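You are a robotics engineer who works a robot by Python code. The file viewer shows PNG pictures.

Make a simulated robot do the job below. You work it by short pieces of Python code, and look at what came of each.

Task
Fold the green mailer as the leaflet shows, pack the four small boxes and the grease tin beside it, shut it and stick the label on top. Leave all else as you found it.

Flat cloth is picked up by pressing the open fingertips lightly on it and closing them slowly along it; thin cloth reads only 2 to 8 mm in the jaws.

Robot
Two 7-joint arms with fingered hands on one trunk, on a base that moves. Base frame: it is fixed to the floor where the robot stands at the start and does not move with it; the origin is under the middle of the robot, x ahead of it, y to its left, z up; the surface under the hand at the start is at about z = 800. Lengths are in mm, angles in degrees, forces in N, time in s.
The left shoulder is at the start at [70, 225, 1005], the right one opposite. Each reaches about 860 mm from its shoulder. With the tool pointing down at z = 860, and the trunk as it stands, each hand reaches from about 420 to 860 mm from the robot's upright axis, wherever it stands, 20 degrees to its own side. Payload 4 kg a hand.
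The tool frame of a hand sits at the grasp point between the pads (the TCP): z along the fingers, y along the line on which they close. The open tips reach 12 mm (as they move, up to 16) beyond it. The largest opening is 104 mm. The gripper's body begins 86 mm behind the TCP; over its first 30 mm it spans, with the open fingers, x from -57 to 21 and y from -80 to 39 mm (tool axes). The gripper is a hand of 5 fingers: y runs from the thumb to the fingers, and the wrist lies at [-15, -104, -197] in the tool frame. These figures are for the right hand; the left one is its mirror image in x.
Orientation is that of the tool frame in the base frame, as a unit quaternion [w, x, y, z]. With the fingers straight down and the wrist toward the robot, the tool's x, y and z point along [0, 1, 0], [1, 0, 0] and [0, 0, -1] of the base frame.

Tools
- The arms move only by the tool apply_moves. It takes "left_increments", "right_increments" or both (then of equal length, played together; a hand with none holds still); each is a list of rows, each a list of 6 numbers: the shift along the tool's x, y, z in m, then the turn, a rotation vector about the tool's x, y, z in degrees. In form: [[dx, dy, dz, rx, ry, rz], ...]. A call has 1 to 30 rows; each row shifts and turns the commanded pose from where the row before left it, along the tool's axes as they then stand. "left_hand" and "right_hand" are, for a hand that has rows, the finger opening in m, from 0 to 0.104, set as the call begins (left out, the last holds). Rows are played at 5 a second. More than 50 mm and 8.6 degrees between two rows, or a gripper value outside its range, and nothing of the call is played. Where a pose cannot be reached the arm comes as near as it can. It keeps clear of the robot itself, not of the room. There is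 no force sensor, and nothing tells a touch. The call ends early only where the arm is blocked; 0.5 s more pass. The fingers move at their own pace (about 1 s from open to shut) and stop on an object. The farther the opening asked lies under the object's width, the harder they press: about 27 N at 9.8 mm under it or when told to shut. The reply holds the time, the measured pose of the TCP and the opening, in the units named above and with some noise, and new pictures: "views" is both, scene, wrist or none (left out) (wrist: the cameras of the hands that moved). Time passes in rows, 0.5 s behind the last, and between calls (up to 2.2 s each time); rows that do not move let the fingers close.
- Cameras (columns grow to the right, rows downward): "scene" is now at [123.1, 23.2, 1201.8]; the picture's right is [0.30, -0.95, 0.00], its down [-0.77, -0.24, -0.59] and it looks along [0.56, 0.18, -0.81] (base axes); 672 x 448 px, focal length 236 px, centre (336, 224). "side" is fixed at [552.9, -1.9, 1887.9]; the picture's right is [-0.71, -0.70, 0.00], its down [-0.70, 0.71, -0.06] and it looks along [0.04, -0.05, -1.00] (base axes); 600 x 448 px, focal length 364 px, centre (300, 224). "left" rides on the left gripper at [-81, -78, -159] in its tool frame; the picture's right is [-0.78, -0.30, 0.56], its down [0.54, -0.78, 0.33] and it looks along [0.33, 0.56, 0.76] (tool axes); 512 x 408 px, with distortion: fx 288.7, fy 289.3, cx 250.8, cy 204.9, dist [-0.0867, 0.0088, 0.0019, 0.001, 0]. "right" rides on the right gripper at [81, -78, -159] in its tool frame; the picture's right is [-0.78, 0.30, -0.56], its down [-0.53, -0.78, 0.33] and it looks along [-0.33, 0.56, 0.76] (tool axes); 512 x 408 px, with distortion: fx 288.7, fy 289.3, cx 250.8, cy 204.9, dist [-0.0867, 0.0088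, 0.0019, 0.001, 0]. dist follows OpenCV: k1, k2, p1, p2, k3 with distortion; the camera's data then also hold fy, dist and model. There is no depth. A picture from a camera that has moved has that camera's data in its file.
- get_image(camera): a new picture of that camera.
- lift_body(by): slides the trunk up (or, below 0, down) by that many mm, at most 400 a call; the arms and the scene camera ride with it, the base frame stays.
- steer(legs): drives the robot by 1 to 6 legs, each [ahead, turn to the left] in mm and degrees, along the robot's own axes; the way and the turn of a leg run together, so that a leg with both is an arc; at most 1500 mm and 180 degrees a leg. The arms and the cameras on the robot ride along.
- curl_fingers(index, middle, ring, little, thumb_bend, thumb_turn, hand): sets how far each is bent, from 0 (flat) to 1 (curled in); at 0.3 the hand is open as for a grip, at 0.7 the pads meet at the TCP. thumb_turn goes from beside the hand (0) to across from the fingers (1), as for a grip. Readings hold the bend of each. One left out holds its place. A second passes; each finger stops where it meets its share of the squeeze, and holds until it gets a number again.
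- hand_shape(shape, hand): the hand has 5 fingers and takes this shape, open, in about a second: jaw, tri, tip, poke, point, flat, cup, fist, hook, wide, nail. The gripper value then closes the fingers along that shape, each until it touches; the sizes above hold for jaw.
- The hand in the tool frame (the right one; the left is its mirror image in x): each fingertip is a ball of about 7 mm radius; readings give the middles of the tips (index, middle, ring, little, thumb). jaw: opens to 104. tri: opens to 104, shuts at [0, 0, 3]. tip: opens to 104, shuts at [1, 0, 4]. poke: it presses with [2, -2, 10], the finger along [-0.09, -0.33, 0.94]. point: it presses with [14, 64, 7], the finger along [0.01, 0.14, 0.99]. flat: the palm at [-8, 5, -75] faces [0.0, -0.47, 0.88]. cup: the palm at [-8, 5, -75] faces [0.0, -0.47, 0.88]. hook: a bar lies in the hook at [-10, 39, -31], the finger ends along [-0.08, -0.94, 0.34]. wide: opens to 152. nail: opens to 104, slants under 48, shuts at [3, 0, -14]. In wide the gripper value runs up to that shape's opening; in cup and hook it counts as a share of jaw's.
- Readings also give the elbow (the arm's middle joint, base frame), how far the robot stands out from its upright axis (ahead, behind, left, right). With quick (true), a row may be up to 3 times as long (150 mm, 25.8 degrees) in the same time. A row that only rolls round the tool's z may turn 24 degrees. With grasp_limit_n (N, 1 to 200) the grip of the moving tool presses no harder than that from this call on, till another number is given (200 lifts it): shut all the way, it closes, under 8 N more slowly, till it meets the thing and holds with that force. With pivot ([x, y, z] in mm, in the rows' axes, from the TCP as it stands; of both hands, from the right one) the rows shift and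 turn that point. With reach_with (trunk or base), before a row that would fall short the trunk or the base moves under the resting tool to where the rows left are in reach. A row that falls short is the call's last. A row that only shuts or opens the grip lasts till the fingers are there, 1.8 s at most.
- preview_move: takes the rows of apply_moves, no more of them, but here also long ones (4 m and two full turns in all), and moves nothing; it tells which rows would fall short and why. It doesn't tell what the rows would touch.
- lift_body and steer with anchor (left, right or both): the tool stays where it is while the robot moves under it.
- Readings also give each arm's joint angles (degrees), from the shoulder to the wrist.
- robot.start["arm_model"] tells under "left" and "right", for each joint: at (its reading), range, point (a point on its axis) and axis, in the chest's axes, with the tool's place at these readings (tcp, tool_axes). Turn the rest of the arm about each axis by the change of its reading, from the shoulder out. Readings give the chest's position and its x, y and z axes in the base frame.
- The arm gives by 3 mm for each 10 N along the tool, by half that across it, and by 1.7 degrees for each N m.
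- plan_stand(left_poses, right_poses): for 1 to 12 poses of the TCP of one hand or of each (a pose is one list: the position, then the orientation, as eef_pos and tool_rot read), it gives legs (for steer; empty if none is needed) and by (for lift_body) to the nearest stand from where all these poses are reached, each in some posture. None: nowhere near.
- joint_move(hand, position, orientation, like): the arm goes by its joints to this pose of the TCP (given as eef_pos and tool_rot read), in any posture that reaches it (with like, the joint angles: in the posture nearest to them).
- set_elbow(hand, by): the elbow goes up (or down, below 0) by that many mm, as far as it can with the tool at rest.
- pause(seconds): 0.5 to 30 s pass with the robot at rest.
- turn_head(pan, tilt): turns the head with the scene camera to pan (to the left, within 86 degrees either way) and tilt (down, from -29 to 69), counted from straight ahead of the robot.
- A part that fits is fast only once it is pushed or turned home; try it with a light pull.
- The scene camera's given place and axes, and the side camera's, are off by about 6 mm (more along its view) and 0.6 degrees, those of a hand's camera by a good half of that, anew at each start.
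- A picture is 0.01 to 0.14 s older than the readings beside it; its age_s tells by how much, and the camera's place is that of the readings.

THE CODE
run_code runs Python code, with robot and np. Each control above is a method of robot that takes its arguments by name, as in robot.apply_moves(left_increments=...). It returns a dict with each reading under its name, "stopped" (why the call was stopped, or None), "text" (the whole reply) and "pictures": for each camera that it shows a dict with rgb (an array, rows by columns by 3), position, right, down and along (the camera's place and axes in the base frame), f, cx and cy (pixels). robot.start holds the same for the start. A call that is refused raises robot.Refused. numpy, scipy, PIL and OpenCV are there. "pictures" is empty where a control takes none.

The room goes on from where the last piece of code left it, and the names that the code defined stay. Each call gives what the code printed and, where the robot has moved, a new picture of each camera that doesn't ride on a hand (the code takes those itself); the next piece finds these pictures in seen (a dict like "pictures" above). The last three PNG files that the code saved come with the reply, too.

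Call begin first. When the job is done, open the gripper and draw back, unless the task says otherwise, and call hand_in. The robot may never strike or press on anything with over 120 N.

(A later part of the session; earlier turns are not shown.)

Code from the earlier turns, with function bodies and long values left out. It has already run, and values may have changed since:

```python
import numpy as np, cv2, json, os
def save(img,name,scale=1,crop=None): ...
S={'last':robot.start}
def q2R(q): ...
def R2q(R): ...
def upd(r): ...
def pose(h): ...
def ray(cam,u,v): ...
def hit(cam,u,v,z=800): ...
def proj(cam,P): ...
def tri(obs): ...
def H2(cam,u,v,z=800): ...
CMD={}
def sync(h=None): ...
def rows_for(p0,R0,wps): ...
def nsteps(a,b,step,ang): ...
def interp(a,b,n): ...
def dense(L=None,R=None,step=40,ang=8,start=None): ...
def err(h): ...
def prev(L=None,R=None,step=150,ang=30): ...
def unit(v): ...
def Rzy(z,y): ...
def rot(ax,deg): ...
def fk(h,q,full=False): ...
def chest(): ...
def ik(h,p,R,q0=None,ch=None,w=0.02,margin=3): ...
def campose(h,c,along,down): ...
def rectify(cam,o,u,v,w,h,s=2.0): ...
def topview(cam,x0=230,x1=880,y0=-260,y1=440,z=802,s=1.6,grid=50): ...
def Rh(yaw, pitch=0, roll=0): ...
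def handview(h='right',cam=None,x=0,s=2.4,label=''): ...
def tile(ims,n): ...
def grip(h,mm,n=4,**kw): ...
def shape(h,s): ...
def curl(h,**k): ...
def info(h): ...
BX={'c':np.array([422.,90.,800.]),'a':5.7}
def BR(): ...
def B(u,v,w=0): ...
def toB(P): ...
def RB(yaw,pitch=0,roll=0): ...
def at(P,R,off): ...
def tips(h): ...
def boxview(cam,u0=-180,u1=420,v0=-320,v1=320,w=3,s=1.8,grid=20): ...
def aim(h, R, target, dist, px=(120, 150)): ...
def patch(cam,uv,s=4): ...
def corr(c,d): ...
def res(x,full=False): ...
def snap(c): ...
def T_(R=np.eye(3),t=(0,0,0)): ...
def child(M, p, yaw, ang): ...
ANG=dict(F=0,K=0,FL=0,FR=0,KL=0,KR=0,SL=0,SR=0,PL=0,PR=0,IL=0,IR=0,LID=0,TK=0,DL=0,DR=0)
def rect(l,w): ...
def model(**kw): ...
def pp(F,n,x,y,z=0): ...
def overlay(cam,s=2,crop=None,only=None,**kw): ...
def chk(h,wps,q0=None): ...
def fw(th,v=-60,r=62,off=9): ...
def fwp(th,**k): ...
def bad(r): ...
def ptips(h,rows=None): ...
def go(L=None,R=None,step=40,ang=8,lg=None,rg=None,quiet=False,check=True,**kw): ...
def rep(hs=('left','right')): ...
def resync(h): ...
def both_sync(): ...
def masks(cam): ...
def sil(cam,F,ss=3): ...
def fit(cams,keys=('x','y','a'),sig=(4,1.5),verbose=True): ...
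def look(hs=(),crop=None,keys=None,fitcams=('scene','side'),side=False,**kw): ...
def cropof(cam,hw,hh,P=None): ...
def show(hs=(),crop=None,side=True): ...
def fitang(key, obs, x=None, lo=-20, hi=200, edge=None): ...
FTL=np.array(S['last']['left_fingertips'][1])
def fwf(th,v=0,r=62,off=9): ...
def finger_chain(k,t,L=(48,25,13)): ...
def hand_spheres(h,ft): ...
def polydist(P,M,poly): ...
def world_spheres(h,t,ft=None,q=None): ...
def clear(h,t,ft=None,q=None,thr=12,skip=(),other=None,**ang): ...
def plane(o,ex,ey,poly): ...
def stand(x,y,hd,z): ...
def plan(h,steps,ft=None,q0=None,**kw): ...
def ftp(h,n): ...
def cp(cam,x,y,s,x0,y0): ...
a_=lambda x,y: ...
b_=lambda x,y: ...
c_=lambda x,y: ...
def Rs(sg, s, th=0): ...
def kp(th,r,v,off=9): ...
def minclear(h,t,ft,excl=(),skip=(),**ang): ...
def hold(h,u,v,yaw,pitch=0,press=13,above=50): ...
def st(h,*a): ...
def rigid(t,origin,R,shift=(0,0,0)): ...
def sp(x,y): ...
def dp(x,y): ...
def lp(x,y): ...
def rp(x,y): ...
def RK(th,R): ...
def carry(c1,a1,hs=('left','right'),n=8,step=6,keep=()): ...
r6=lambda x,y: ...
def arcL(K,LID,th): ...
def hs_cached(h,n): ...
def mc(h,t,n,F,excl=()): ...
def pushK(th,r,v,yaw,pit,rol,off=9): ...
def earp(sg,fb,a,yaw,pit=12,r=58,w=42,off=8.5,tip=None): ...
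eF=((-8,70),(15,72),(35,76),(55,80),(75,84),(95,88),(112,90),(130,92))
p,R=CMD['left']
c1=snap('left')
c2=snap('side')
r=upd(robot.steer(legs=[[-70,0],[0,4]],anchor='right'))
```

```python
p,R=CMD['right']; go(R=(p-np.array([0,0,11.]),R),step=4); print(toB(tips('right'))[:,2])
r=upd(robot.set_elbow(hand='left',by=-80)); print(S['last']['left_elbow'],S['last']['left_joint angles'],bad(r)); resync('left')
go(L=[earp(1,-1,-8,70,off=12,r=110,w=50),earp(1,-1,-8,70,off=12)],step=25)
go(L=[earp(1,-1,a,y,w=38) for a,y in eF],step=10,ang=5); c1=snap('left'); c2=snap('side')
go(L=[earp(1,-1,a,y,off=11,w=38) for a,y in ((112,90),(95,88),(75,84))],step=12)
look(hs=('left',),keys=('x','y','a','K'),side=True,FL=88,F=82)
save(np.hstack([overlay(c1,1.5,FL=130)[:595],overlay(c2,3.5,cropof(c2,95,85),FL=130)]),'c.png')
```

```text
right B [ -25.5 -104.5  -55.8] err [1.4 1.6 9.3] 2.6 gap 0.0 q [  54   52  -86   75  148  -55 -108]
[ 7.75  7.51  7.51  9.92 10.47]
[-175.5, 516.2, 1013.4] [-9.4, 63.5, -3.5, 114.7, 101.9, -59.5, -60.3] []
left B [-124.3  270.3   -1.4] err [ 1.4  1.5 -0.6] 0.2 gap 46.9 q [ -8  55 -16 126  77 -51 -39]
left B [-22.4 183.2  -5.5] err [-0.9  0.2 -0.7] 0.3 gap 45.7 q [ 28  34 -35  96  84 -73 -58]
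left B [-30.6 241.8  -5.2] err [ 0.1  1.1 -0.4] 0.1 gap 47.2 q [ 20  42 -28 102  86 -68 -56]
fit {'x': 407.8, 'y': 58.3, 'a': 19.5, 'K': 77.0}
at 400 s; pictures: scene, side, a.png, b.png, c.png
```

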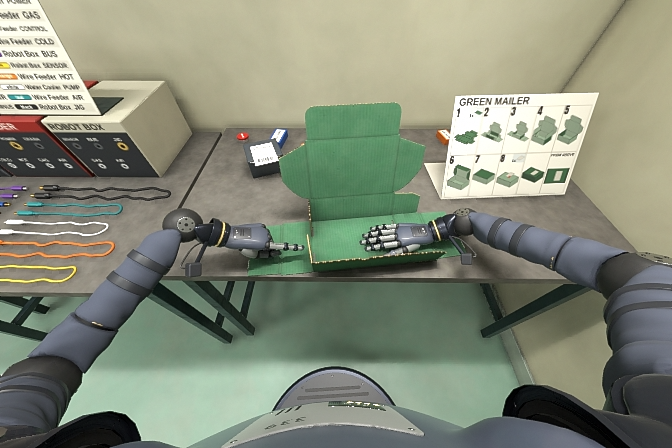

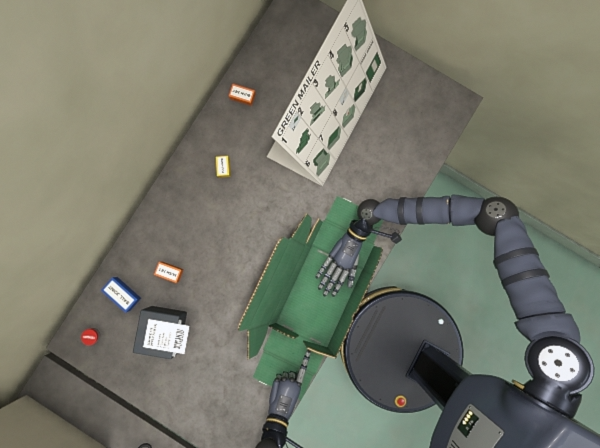

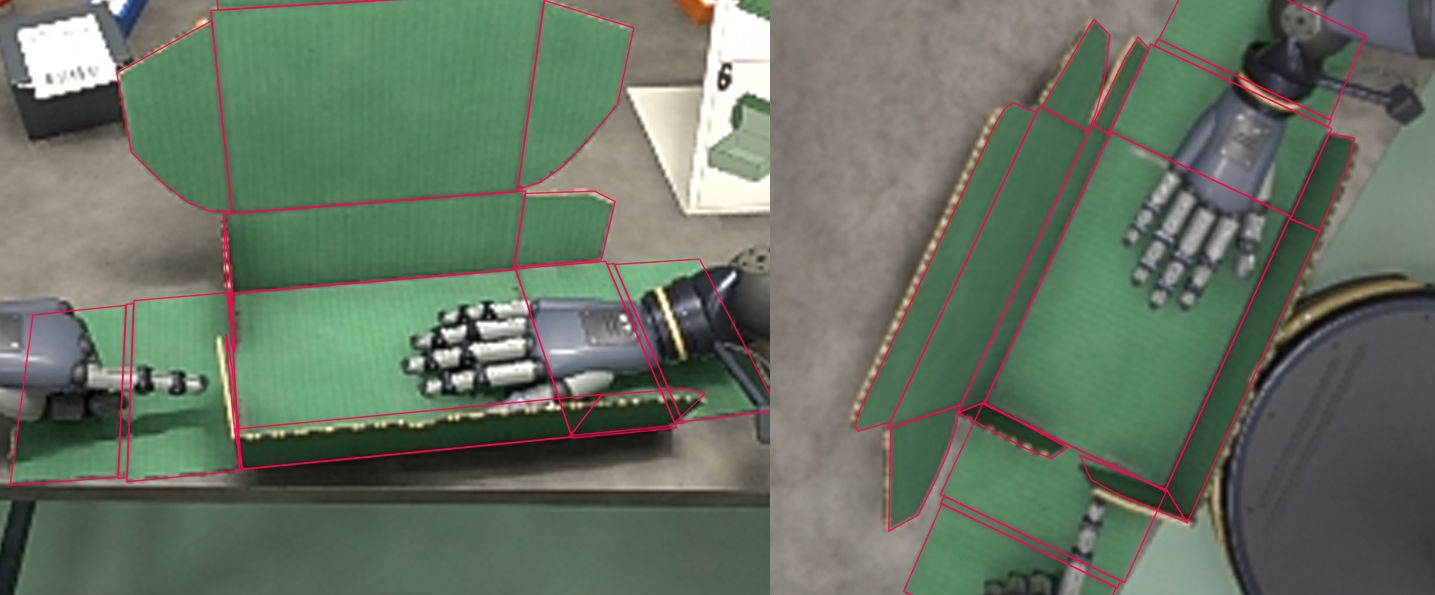

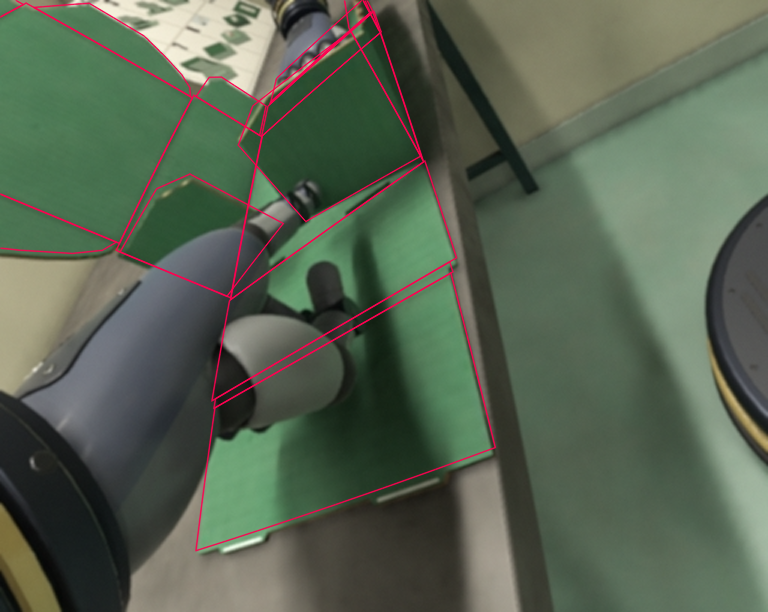

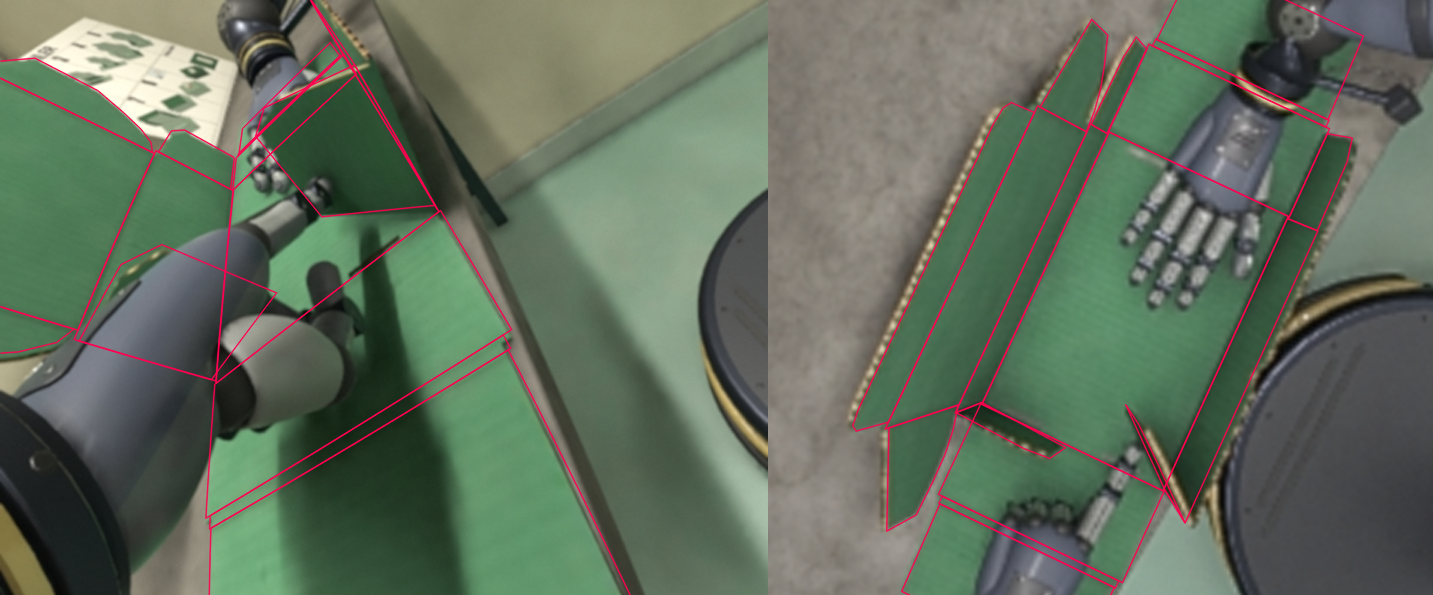

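```python
ANG.update(F=80,FL=85)
def unpress(h,up=18,fwd=5):
    p,R=CMD[h]; y=R[:,1].copy(); y[2]=0; y=unit(y)
    go(**{h[0].upper():[(p+np.array([0,0,up])+y*fwd,R),(p+np.array([0,0,up+15])+y*fwd,R)]},step=6,quiet=True)
p,R=CMD['left']; go(L=[(p+BR()@np.array([0,50,20]),R),(B(0,300,130),RB(-85,5))])
shape('left','flat')
unpress('right',20,4)
p,R=CMD['right']; go(R=[(p+BR()@np.array([12,-10,60]),R),(B(0,-290,140),RB(90,12))])
shape('right','point'); upd(robot.pause(seconds=0.8)); curl('right',index=0,thumb_bend=1,thumb_turn=1)
look(keys=('x','y','a','K'),side=True)
for u,v,pi in ((0,-35,-10),(0,-25,-15),(5,-40,-5)):
    print(u,v,pi); plan('left',[(at(B(u,v,3),RB(-90,pi),FTL),{})],ftp('left','flat'),skip=('floor','table'),thr=25)
```

```text
left B [  4.  300.6 129.1] err [ 4.   0.6 -0.9] 0.1 gap 45.5 q [ 39  48 -26 103  93 -86 -46]
right B [  -0.4 -291.1  138.3] err [-0.4 -1.1 -1.7] 0.3 gap 96.2 q [ 76  64 -79  66 134 -88 -93]
fit {'x': 408.8, 'y': 58.6, 'a': 19.6, 'K': 77.2}
0 -35 -10
[-11  73   3] [ 45  15 -54  90  59 -83 -32]  
0 -25 -15
[-11  83  12] [ 48  14 -55  90  58 -87 -29]  
5 -40 -5
[-6 68 -7] [ 44  16 -53  89  62 -77 -35]  FL:cuff+24 KL:cuff+13,palm+21
at 409 s; pictures: scene, side, a.png
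```

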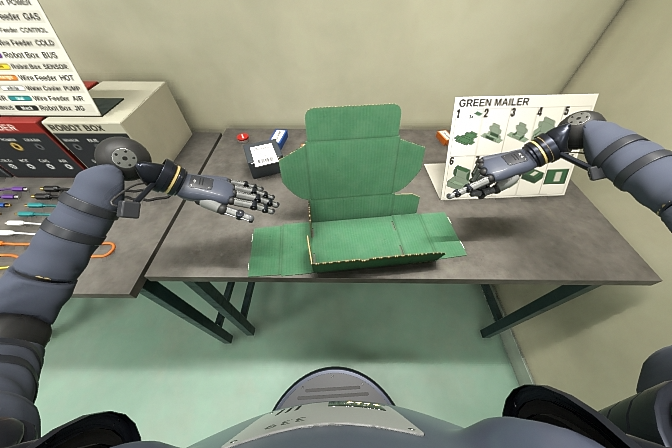

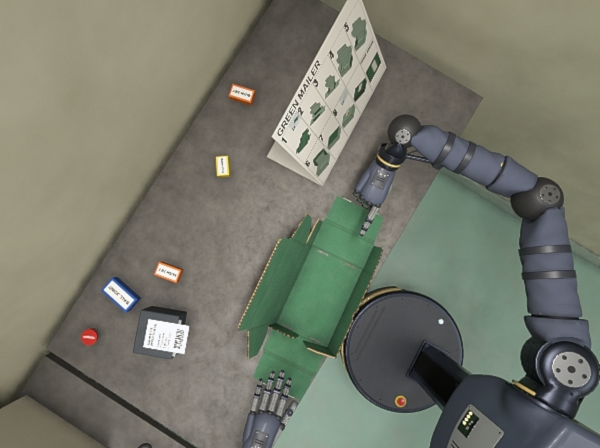

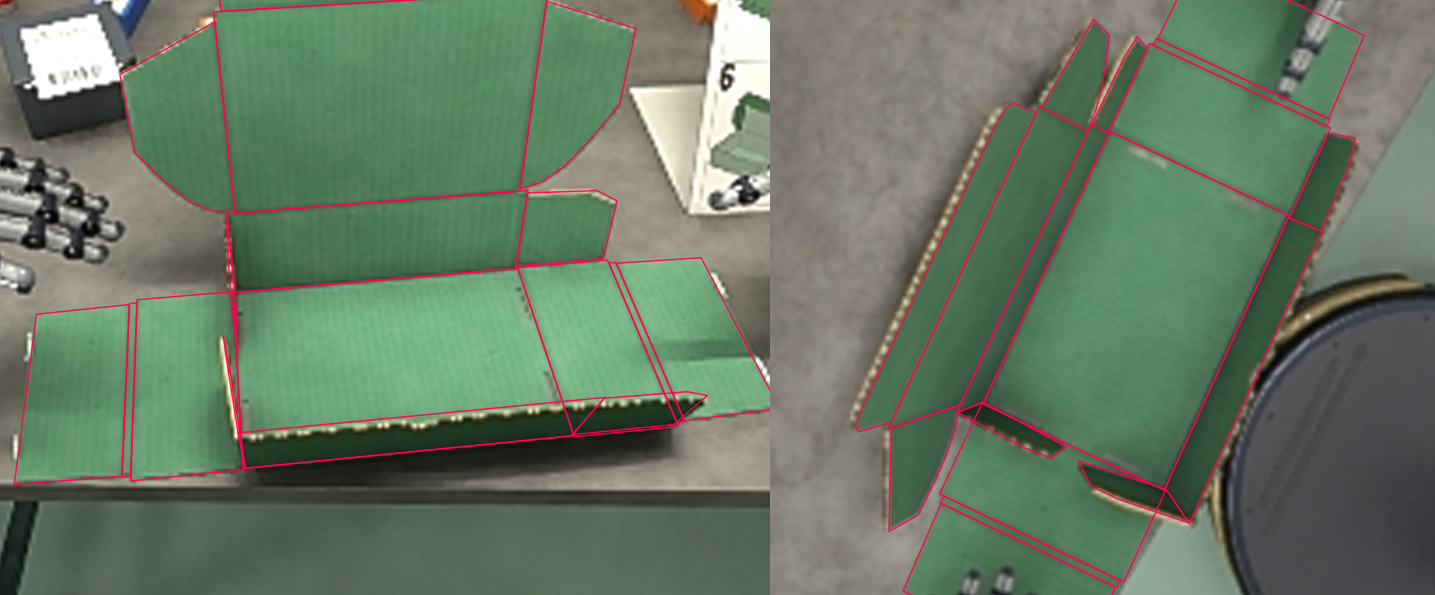

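```python
info('right'); IR=np.array(S['last']['right_fingertips'][0])
go(L=[at(B(0,60,140),RB(-90,-8),FTL),at(B(0,-30,110),RB(-90,-8),FTL)],quiet=True); hold('left',0,-30,-90,-8,press=15,above=30); print(toB(tips('left')))
oth=world_spheres('left',pose('left'))
eK=((-8,88),(15,88),(35,86),(55,82),(75,78),(95,75),(112,73),(130,72))
def earR(fb,a,y,**k):
    t=earp(-1,fb,a,y,tip=IR,**k); lean=(90-(ANG['K'] if fb>0 else ANG['F']))*0.6
    return (t[0]+BR()[:,0]*fb*(lean*0.7-(2 if fb<0 else 0)),t[1])
plan('right',[(earR(1,-15,88,off=12),{})]+[(earR(1,a,y),dict(KR=max(a,0),K=82)) for a,y in eK],other=oth,thr=14)
plan('right',[(earR(-1,a,y),dict(KR=88,FR=max(a,0),F=84)) for a,y in eF],other=oth,thr=10);
```

```text
fingers 42.4 [0.03, 1.0, 1.0, 1.0, 1.0, 0.93] [[10.5, 91.6, -19.6], [-10.4, -6.8, -57.2], [-25.2, -9.9, -63.0], [-37.5, -9.6, -66.7], [10.2, 35.9, -33.8]]
left B [-9.8 77.8 -4.8] err [ 0.9 -0.3  5.4] 1.8 gap 96.1 q [ 46  18 -55  91  63 -78 -32]
[[-20.46 -20.93   9.2 ]
 [  2.08 -34.19   6.89]
 [ 23.24 -22.11   8.27]
 [ 45.65  -1.48  22.56]
 [-49.33  15.84  35.49]]
[ 124 -264    4] [  72   26  -80    7  131  -90 -117] IK11 KR:indexM+7,indexP+8,indexT+9 leaflet:littleM+10,littleT+11,palm+11
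[ 114 -267    4] [  72   27  -81    7  131  -92 -117] IK8 KR:indexM+3,indexT+4,indexP+5 leaflet:littleM+10,littleT+11
[  91 -269    4] [  71   28  -80    7  132  -95 -118]  KR:indexT-4,indexM-3,indexP+3
[  68 -263    4] [  67   43  -80   38  133  -83 -106]  KR:indexT-4,indexM-1,indexP+9
[  46 -251    4] [ 64  52 -79  55 134 -73 -98]  KR:indexT-4,indexM+1
[  29 -234    4] [ 62  57 -80  67 134 -65 -92]  KR:indexT-4,indexM+3
[  19 -214    4] [ 62  60 -81  75 133 -58 -87]  KR:indexT-3,indexM+5
[  18 -196    4] [ 62  60 -81  79 131 -53 -83]  KR:indexT-3,indexM+6
[  24 -179    4] [ 62  59 -82  81 130 -50 -79]  KR:indexT-2,indexM+6
[-125 -265    4] [ 60  86 -92 100 143 -47 -97]  FR:indexT+8,indexM+9
[ -98 -268    4] [ 62  81 -91  94 142 -51 -96]  FR:indexT-1,indexM+2
[ -73 -263    4] [ 64  76 -91  88 141 -55 -97]  FR:indexT-2,indexM+3
[ -51 -251    4] [ 65  71 -90  83 140 -59 -97]  FR:indexT-2,indexM+4
[ -33 -234    4] [ 67  66 -90  79 139 -62 -97]  FR:indexT-3,indexM+5
[ -23 -214    4] [ 68  62 -91  77 138 -64 -98]  FR:indexT-3,indexM+5
[ -21 -197    4] [ 68  60 -91  78 137 -64 -97]  FR:indexT-3,indexM+5
[ -25 -179    4] [ 68  59 -91  80 136 -63 -96]  FR:indexT-3,indexM+4
at 414 s; pictures: scene, side
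```

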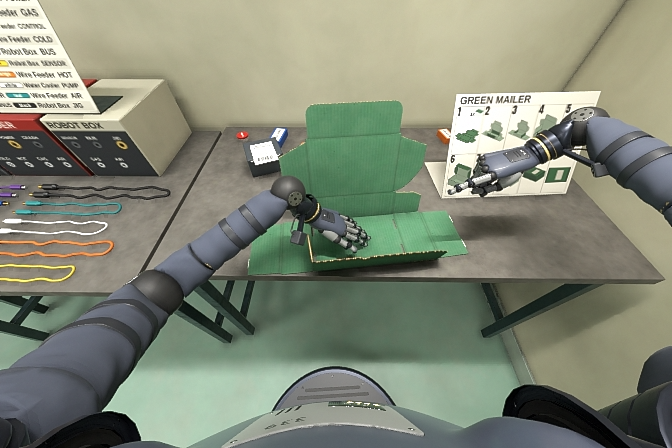

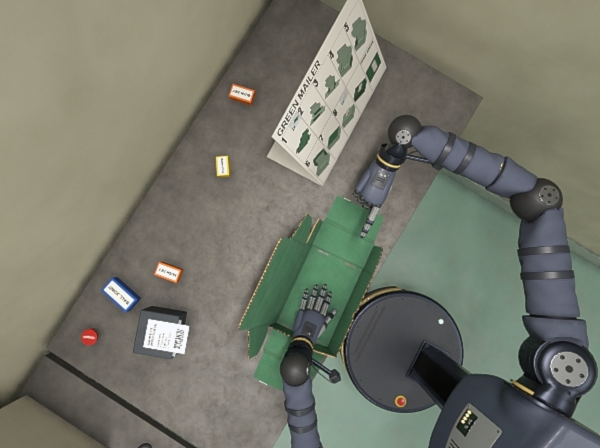

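```python
IR=np.array(S['last']['right_fingertips'][0]); info('right')
Rr_=RB(85,-12)
plan('right',[(at(B(20,-235,4),Rr_,IR),{})],thr=20)
go(R=[at(B(20,-235,60),Rr_,IR)]); go(R=at(B(20,-235,0),Rr_,IR),step=8); print(toB(tips('right'))[0])
o=B(0,-25,0); c1_=o+rot([0,0,1],-10)@(BX['c']-o)+np.array([-4,4,0])
carry(c1_,BX['a']-10,step=5)
p,R=CMD['right']; go(R=(p+np.array([0,0,70.]),R),step=15)
look(keys=('x','y','a','K'),side=True)
```

```text
fingers 45.0 [0.0, 1.0, 1.0, 1.0, 1.0, 0.93] [[12.3, 96.1, -25.4], [-10.4, -6.8, -57.2], [-25.2, -9.9, -63.0], [-37.5, -9.6, -66.7], [10.2, 35.9, -33.8]]
[  24 -335   -1] [ 73  56 -89  62 114 -72 -90]  SR:indexT+17 PR:indexT+10,indexM+18 IR:indexT-6,indexM+6,thumbT+15 table:indexT-4,indexM+8,thumbT+17
right B [  22.8 -333.8   53.8] err [-0.8  1.2 -1.3] 0.3 gap 45.0 q [ 77  59 -85  67 111 -79 -86]
right B [  21.5 -334.8   -0.6] err [-2.1  0.2  4.3] 1.1 gap 47.1 q [ 71  57 -86  61 114 -74 -91]
[  19.26 -232.28    7.32]
left B [ 6.1 78.6 -4.5] err [ 1.2 -4.9  5.7] 3.1 gap 96.1 q [ 48  17 -55  84  70 -79 -46]
right B [ -31.6 -330.1    0.4] err [ 1.4 -0.9  5.3] 1.5 gap 45.9 q [ 68  69 -86  80 112 -64 -76]
right B [  23.4 -335.3   66.1] err [-0.2 -0.3  1. ] 0.4 gap 44.9 q [ 74  72 -84  85 109 -72 -71]
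fit {'x': 406.6, 'y': 58.0, 'a': 18.8, 'K': 77.4}
at 424 s; pictures: scene, side, a.png
```

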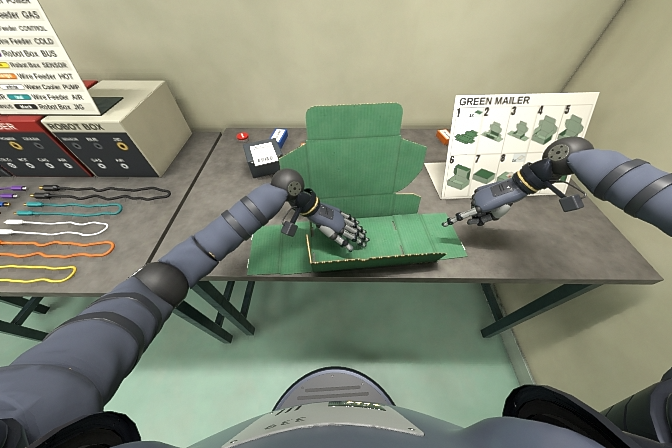

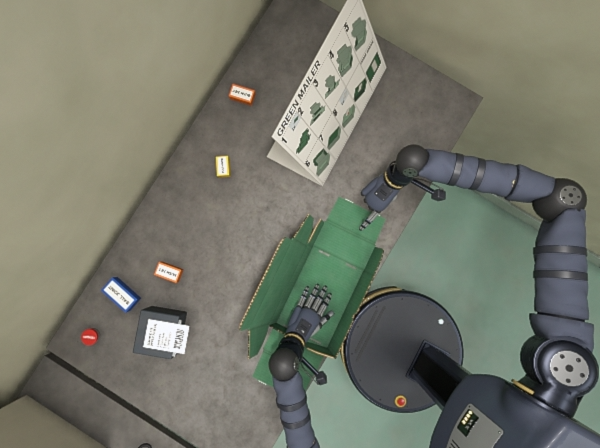

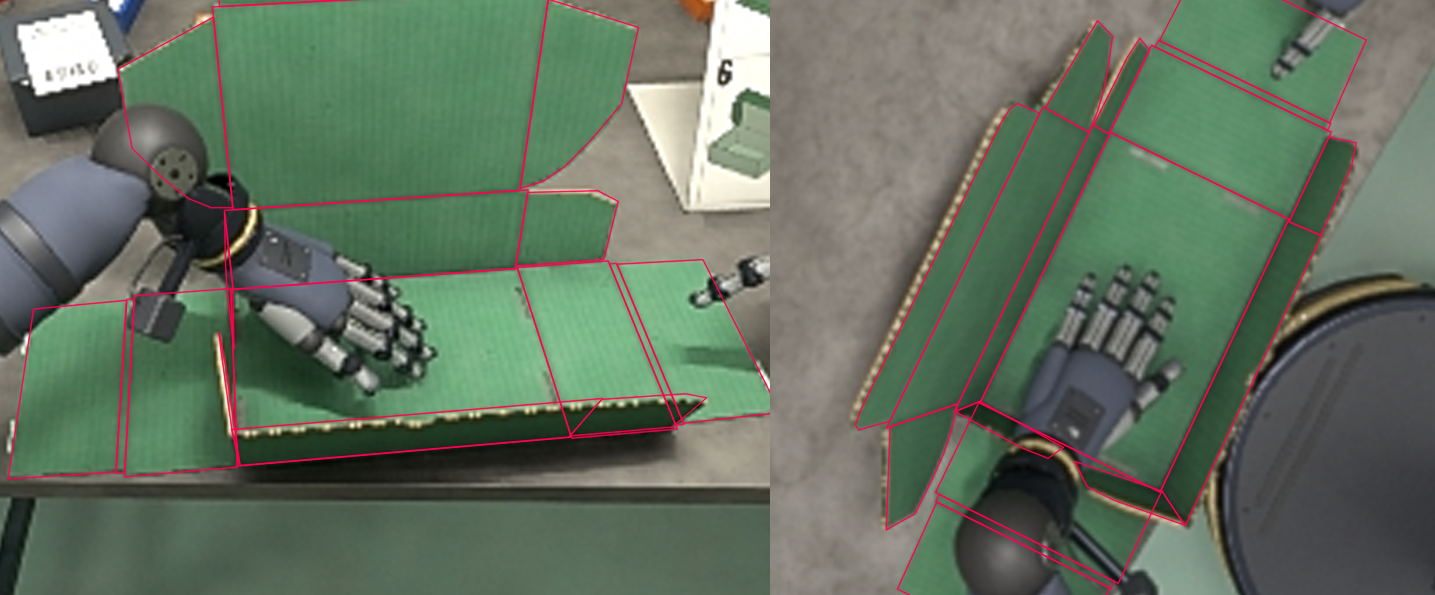

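```python
unpress('left',18,3)
p,R=CMD['left']; go(L=[at(B(0,-20,110),RB(-90,-8),FTL),at(B(0,110,150),RB(-90,-5),FTL)],quiet=True)
look(keys=('x','y','a','K'),side=True)
Rq=RB(112,-14)
plan('right',[(at(B(-55,-105,13),Rq,IR),{}),(at(B(-77,-105,13),Rq,IR),{})],thr=15)
go(R=[at(B(-50,-105,70),Rq,IR)],quiet=True); go(R=at(B(-60,-105,13),Rq,IR),step=15,quiet=True)
go(R=at(B(-77-32,-105,13),Rq,IR),step=6)
BX['c']=B(-20,0,0); BX['a']-=5
look(keys=('x','y','a','K'),side=True)
```

```text
fit {'x': 404.5, 'y': 64.6, 'a': 18.4, 'K': 77.7}
[  -6 -193   12] [ 73  52 -88  87 103 -75 -84]  floor:indexT+2,indexM+14 table:indexT+4
[ -28 -193   12] [ 72  55 -88  93 102 -73 -82]  floor:indexT+2,indexM+14 F:indexT+1,indexM+5,indexP+14 FR:indexM+12,indexT+12,indexP+14 table:indexT+4
right B [ -59.2 -191.1   12.7] err [1.2 1.4 1.1] 0.3 gap 46.3 q [ 75  60 -92 101 103 -71 -79]
fit {'x': 382.0, 'y': 59.4, 'a': 12.3, 'K': 78.4}
at 433 s; pictures: scene, side, a.png
```

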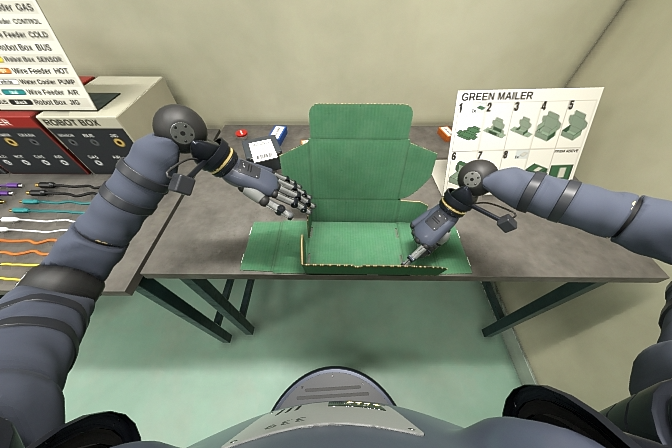

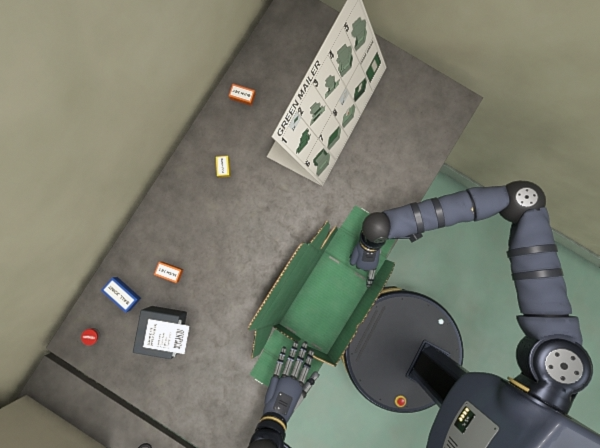

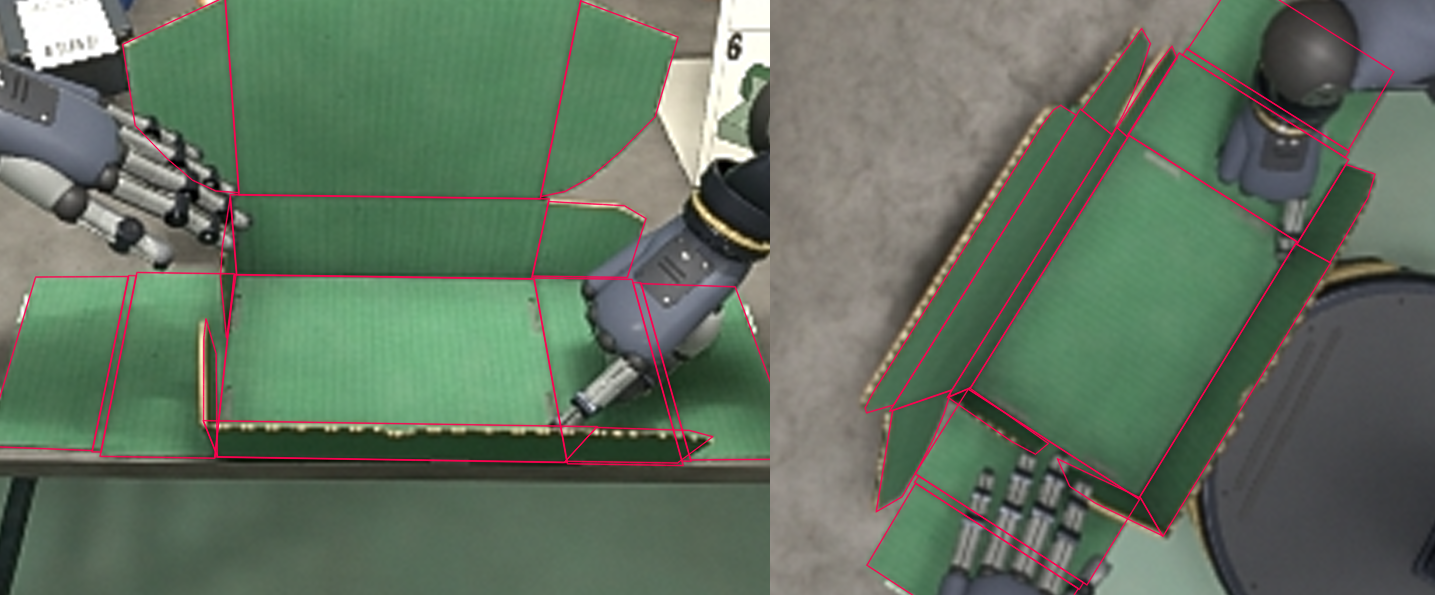

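```python
ANG['F']=78
go(R=[at(B(-60,-110,20),Rq,IR),at(B(-40,-200,120),RB(95,5),IR)],step=25,quiet=True)
go(L=[at(B(0,-30,120),RB(-90,-8),FTL)],quiet=True); hold('left',0,-30,-90,-8,press=15,above=30)
look(keys=('x','y','a','K'),side=True)
oth=world_spheres('left',pose('left'))
eK=((-8,94),(15,92),(35,88),(55,84),(75,79),(95,75),(112,73),(130,72))
appr=[at(B(60,-240,100),RB(92,12),IR),at(B(108,-230,70),RB(94,12),IR),earR(1,-8,94,off=14,r=100,w=45),earR(1,-8,94,off=14)]
plan('right',[(t,{}) for t in appr]+[(earR(1,a,y),dict(KR=max(a,0),K=82)) for a,y in eK[:3]],other=oth,thr=20);
```

```text
left B [-10.2  76.8  -6.2] err [ 0.5 -1.4  4. ] 2.2 gap 96.1 q [ 45  20 -56  93  67 -79 -39]
fit {'x': 383.1, 'y': 57.3, 'a': 12.6, 'K': 78.5}
[  75 -328   55] [  69   59  -79   53  135  -86 -103]  
[ 126 -318   25] [  72   37  -81   15  133  -98 -117]  KR:indexT+19
[ 136 -310    0] [  70   32  -81    7  133  -97 -121] IK4 
[ 130 -268   -3] [  68   39  -81   29  134  -88 -111]  KR:indexM+9,indexT+9,indexP+9
[ 124 -269   -3] [  68   42  -81   33  134  -86 -109]  KR:indexM+7,indexT+7,indexP+8
[  98 -271   -3] [  65   51  -80   49  135  -79 -104]  KR:indexT+0,indexM+1,indexP+7
[  72 -266   -3] [ 62  58 -80  63 136 -70 -99]  KR:indexT+0,indexM+4,indexP+14
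at 439 s; pictures: scene, side, a.png
```

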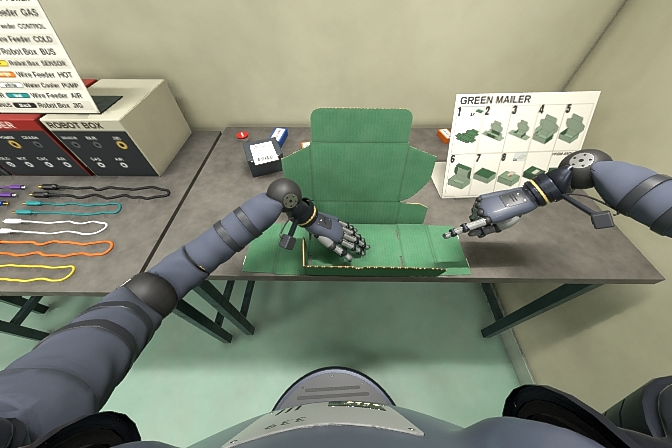

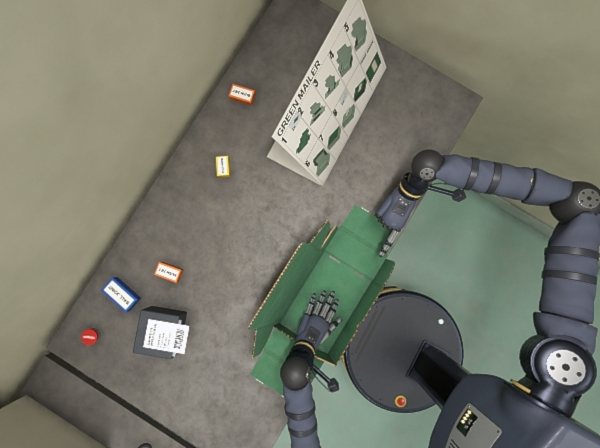

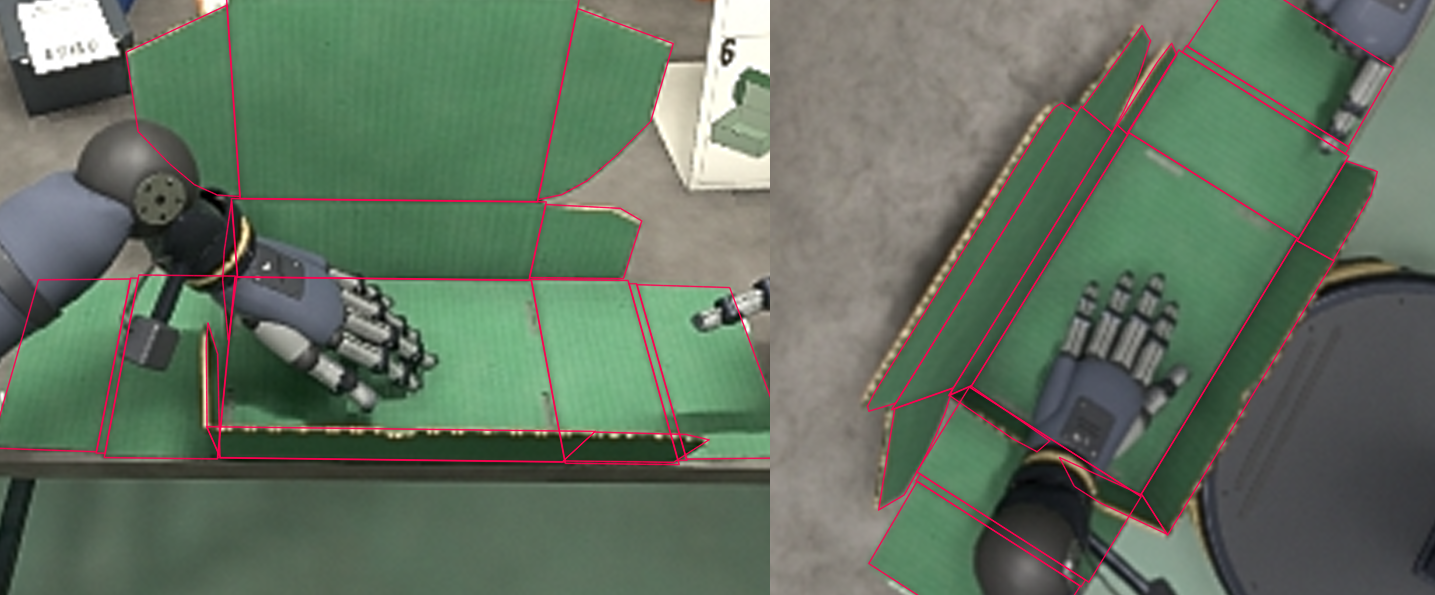

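```python
import inspect
print(BX,ANG,eK,eF)
print(S.keys())
look()
```

```text
{'c': array([383.13,  57.25, 800.  ]), 'a': 12.569416122053434} {'F': 78, 'K': 78.52828961337069, 'FL': 85, 'FR': 0, 'KL': 90, 'KR': 0, 'SL': 0, 'SR': 0, 'PL': 0, 'PR': 0, 'IL': 0, 'IR': 0, 'LID': -1, 'TK': 0, 'DL': 18.76178489641986, 'DR': 0} ((-8, 94), (15, 92), (35, 88), (55, 84), (75, 79), (95, 75), (112, 73), (130, 72)) ((-8, 70), (15, 72), (35, 76), (55, 80), (75, 84), (95, 88), (112, 90), (130, 92))
dict_keys(['last', 'im', 'ch'])
at 439 s; pictures: a.png
```

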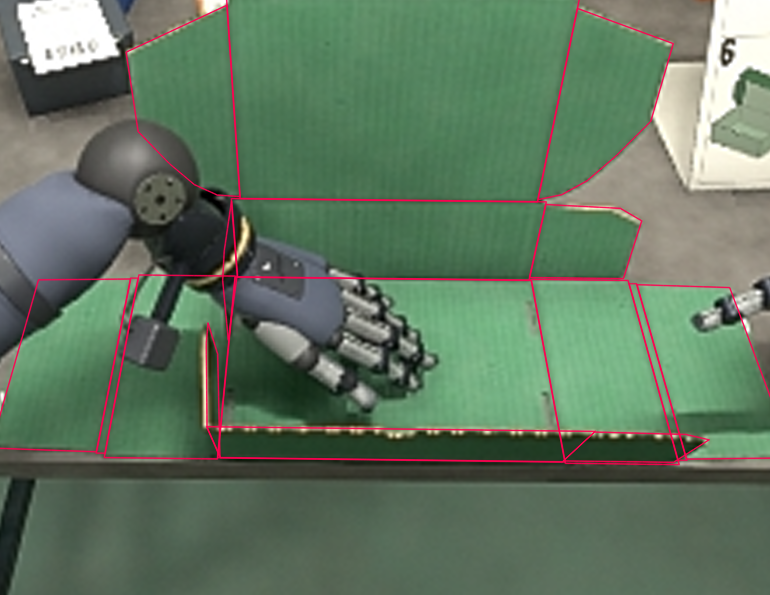

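```python
appr=[at(B(60,-240,100),RB(92,12),IR),at(B(100,-232,72),RB(92,12),IR),earR(1,-8,92,off=14,r=90,w=47),earR(1,-8,94,off=14)]
chk('right',appr+[earR(1,a,y) for a,y in eK])
plan('right',[(t,{}) for t in appr]+[(earR(1,a,y),{'KR':max(a,0)}) for a,y in eK],ft=ftp('right','index'),other=world_spheres('left',pose('left')),thr=8)
```

```text
right [  75. -328.   55.] [  69   59  -79   53  135  -86 -103] 0.0 0.0
right [ 115. -320.   27.] [  70   46  -80   31  134  -91 -110] 0.0 0.0
right [ 131. -300.    2.] [  69   37  -80   17  134  -93 -115] 0.0 0.0
right [ 130. -268.   -3.] [  68   39  -80   29  134  -88 -111] 0.0 0.0
right [ 124. -269.   -3.] [  67   42  -80   33  134  -86 -109] 0.0 0.0
right [  98. -271.   -3.] [  65   51  -80   49  135  -79 -104] 0.0 0.0
right [  72. -266.   -3.] [ 62  58 -80  63 136 -70 -99] 0.0 0.0
right [  50. -255.   -3.] [ 60  64 -81  74 136 -62 -93] 0.0 0.0
right [  31. -238.   -3.] [ 58  68 -81  84 135 -53 -87] 0.0 0.0
right [  20. -217.   -3.] [ 58  70 -83  91 132 -45 -81] 0.0 0.0
right [  18. -200.   -3.] [ 59  70 -84  95 129 -40 -76] 0.0 0.0
right [  24. -182.   -3.] [ 60  68 -85  96 127 -38 -72] 0.0 0.0
[  75 -328   55] [  69   59  -79   53  135  -86 -103]  
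[ 115 -320   27] [  70   46  -80   31  134  -91 -110]  
[ 131 -300    2] [  69   37  -80   17  134  -93 -115]  
[ 130 -268   -3] [  68   39  -80   29  134  -88 -111]  
[ 124 -269   -3] [  67   42  -80   33  134  -86 -109]  KR:indexM+4,indexT+4,indexP+5
[  98 -271   -3] [  65   51  -80   49  135  -79 -104]  KR:indexT-3,indexM-2,indexP+5
[  72 -266   -3] [ 62  58 -80  63 136 -70 -99]  KR:indexT-3,indexM+1
[  50 -255   -3] [ 60  64 -81  74 136 -62 -93]  KR:indexT-2,indexM+4
[  31 -238   -3] [ 58  68 -81  84 135 -53 -87]  KR:indexT-2,indexM+7
[  20 -217   -3] [ 58  70 -83  91 132 -45 -81]  KR:indexT-1
[  18 -200   -3] [ 59  70 -84  95 129 -40 -76]  KR:indexT+0
[  24 -182   -3] [ 60  68 -85  96 127 -38 -72]  KR:indexT+0
at 439 s; pictures: none, as the robot has not moved
```

```python
go(R=appr,step=25)
st('right')
look(hs=('right',))
```

```text
right B [ 130.8 -268.    -1.5] err [1.1 0.1 1.3] 0.1 gap 45.5 q [  68   39  -82   27  134  -88 -111]
[1.1 0.1 1.3] 0.1 [[112.7, -180.5, 42.7], [118.7, -240.8, 39.1]] [10.2, 35.9, -33.8]
at 441 s; pictures: scene, side, a.png, b.png
```

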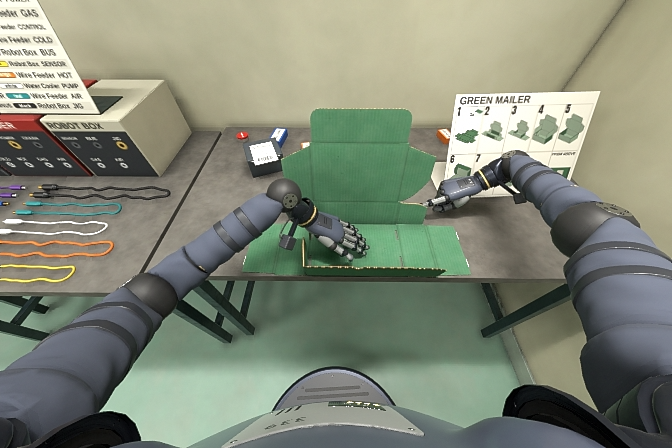

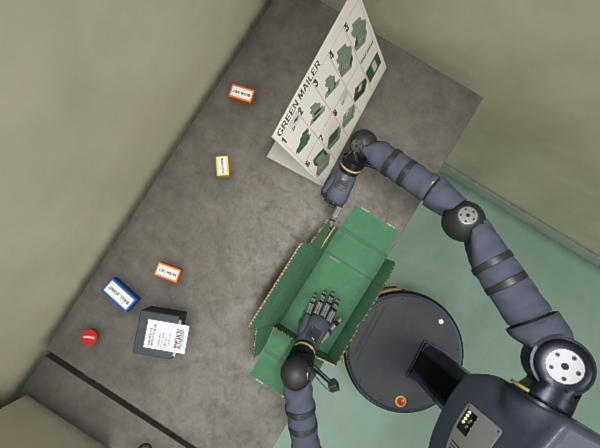

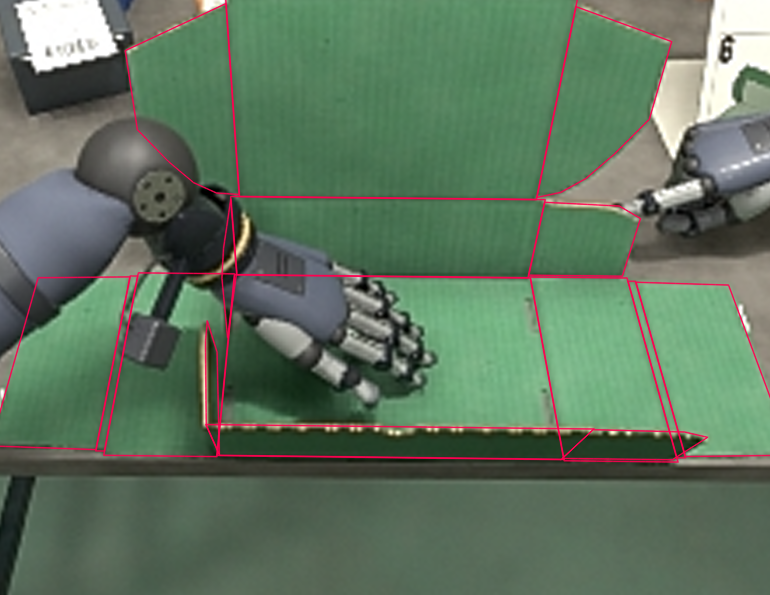

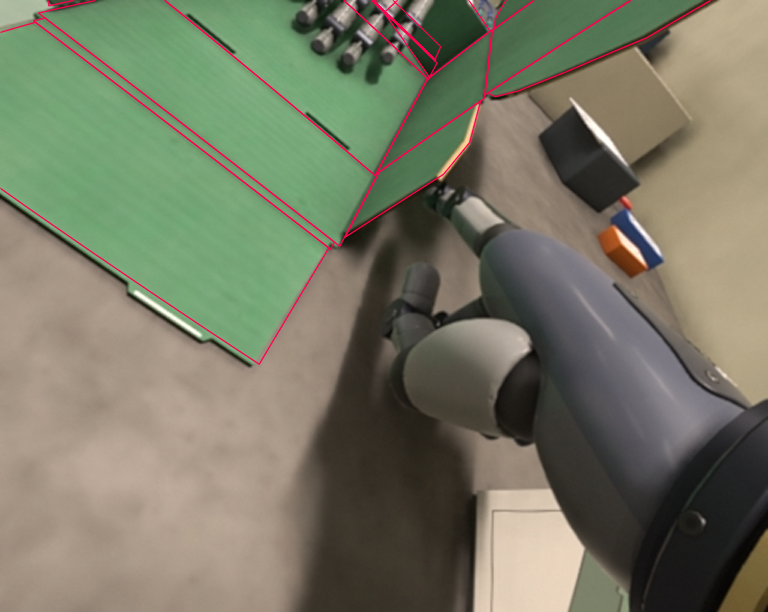

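```python
go(R=[earR(1,a,y) for a,y in eK[:5]],step=10,ang=5)
st('right')
go(R=[earR(1,a,y) for a,y in eK[5:]],step=10,ang=5)
st('right'); st('left')
look(hs=('right',),KR=128)
```

```text
right B [  33.1 -238.7   -3.8] err [ 2.5 -1.  -1. ] 0.4 gap 49.9 q [ 61  68 -84  84 136 -53 -88]
[ 2.5 -1.  -1. ] 0.4 [[38.7, -145.4, 48.2], [28.4, -209.4, 36.9]] [10.2, 35.9, -33.8]
right B [  23.7 -181.8   -2.9] err [-0.   0.6 -0.1] 0.3 gap 50.9 q [ 62  68 -88  96 128 -38 -73]
[-0.   0.6 -0.1] 0.3 [[43.8, -91.6, 50.7], [22.5, -151.9, 37.7]] [10.2, 35.9, -33.8]
[ 0.4 -5.   7. ] 3.1 [[-21.3, -22.7, 13.1], [-50.9, 14.9, 38.3]] [-39.6, 57.1, -46.9]
at 447 s; pictures: scene, side, a.png, b.png
```

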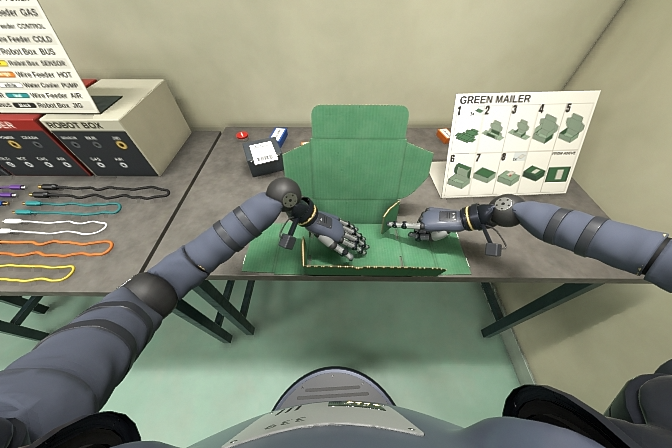

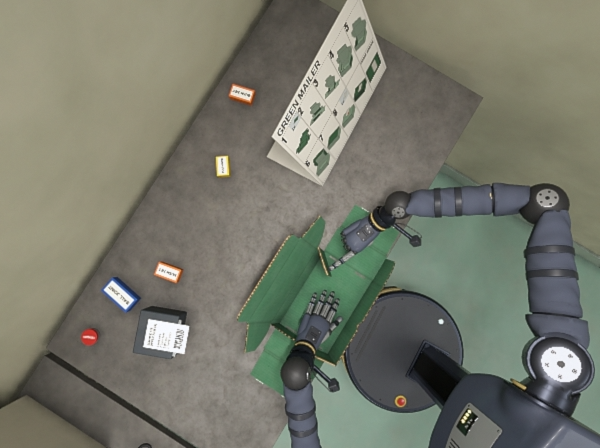

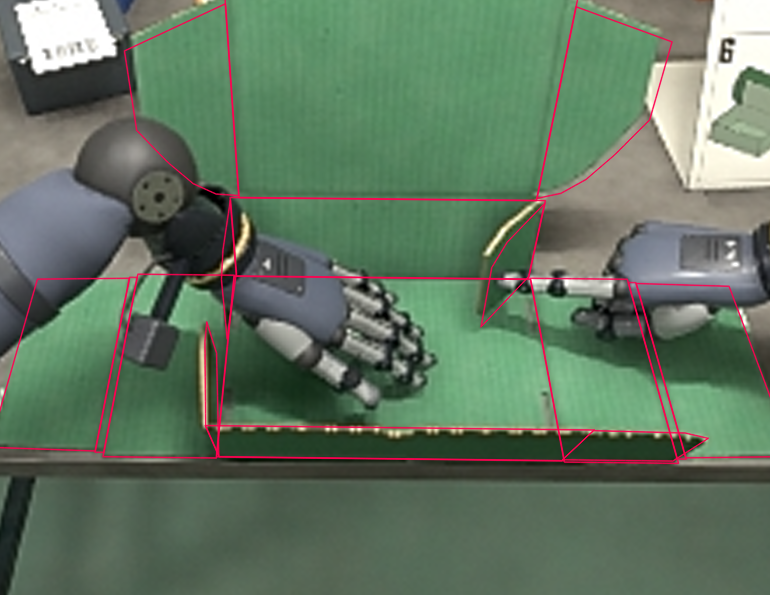

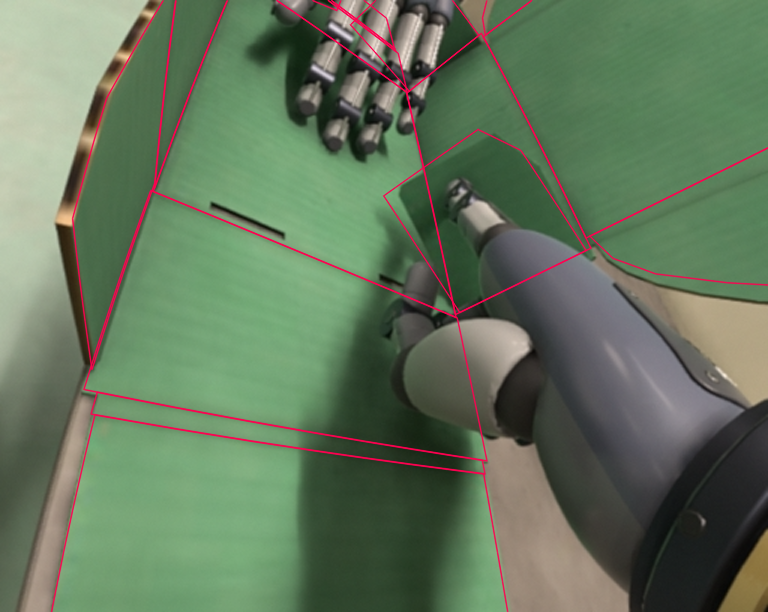

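```python
go(R=[earR(1,112,73,off=11),earR(1,95,75,off=11),earR(1,80,77,off=14)],step=12,ang=5)
look(hs=('right',),keys=('x','y','a','K'),KR=88)
print(BX,ANG)
```

```text
right B [  27.  -237.7   -2.9] err [ 0.3  0.3 -0.1] 0.2 gap 45.5 q [ 59  70 -83  86 136 -50 -86]
fit {'x': 382.9, 'y': 57.6, 'a': 12.5, 'K': 74.7}
{'c': array([382.9 ,  57.57, 800.  ]), 'a': 12.52357104416686} {'F': 78, 'K': 74.72525156949818, 'FL': 85, 'FR': 0, 'KL': 90, 'KR': 88, 'SL': 0, 'SR': 0, 'PL': 0, 'PR': 0, 'IL': 0, 'IR': 0, 'LID': -1, 'TK': 0, 'DL': 18.76178489641986, 'DR': 0}
at 449 s; pictures: scene, side, a.png, b.png
```

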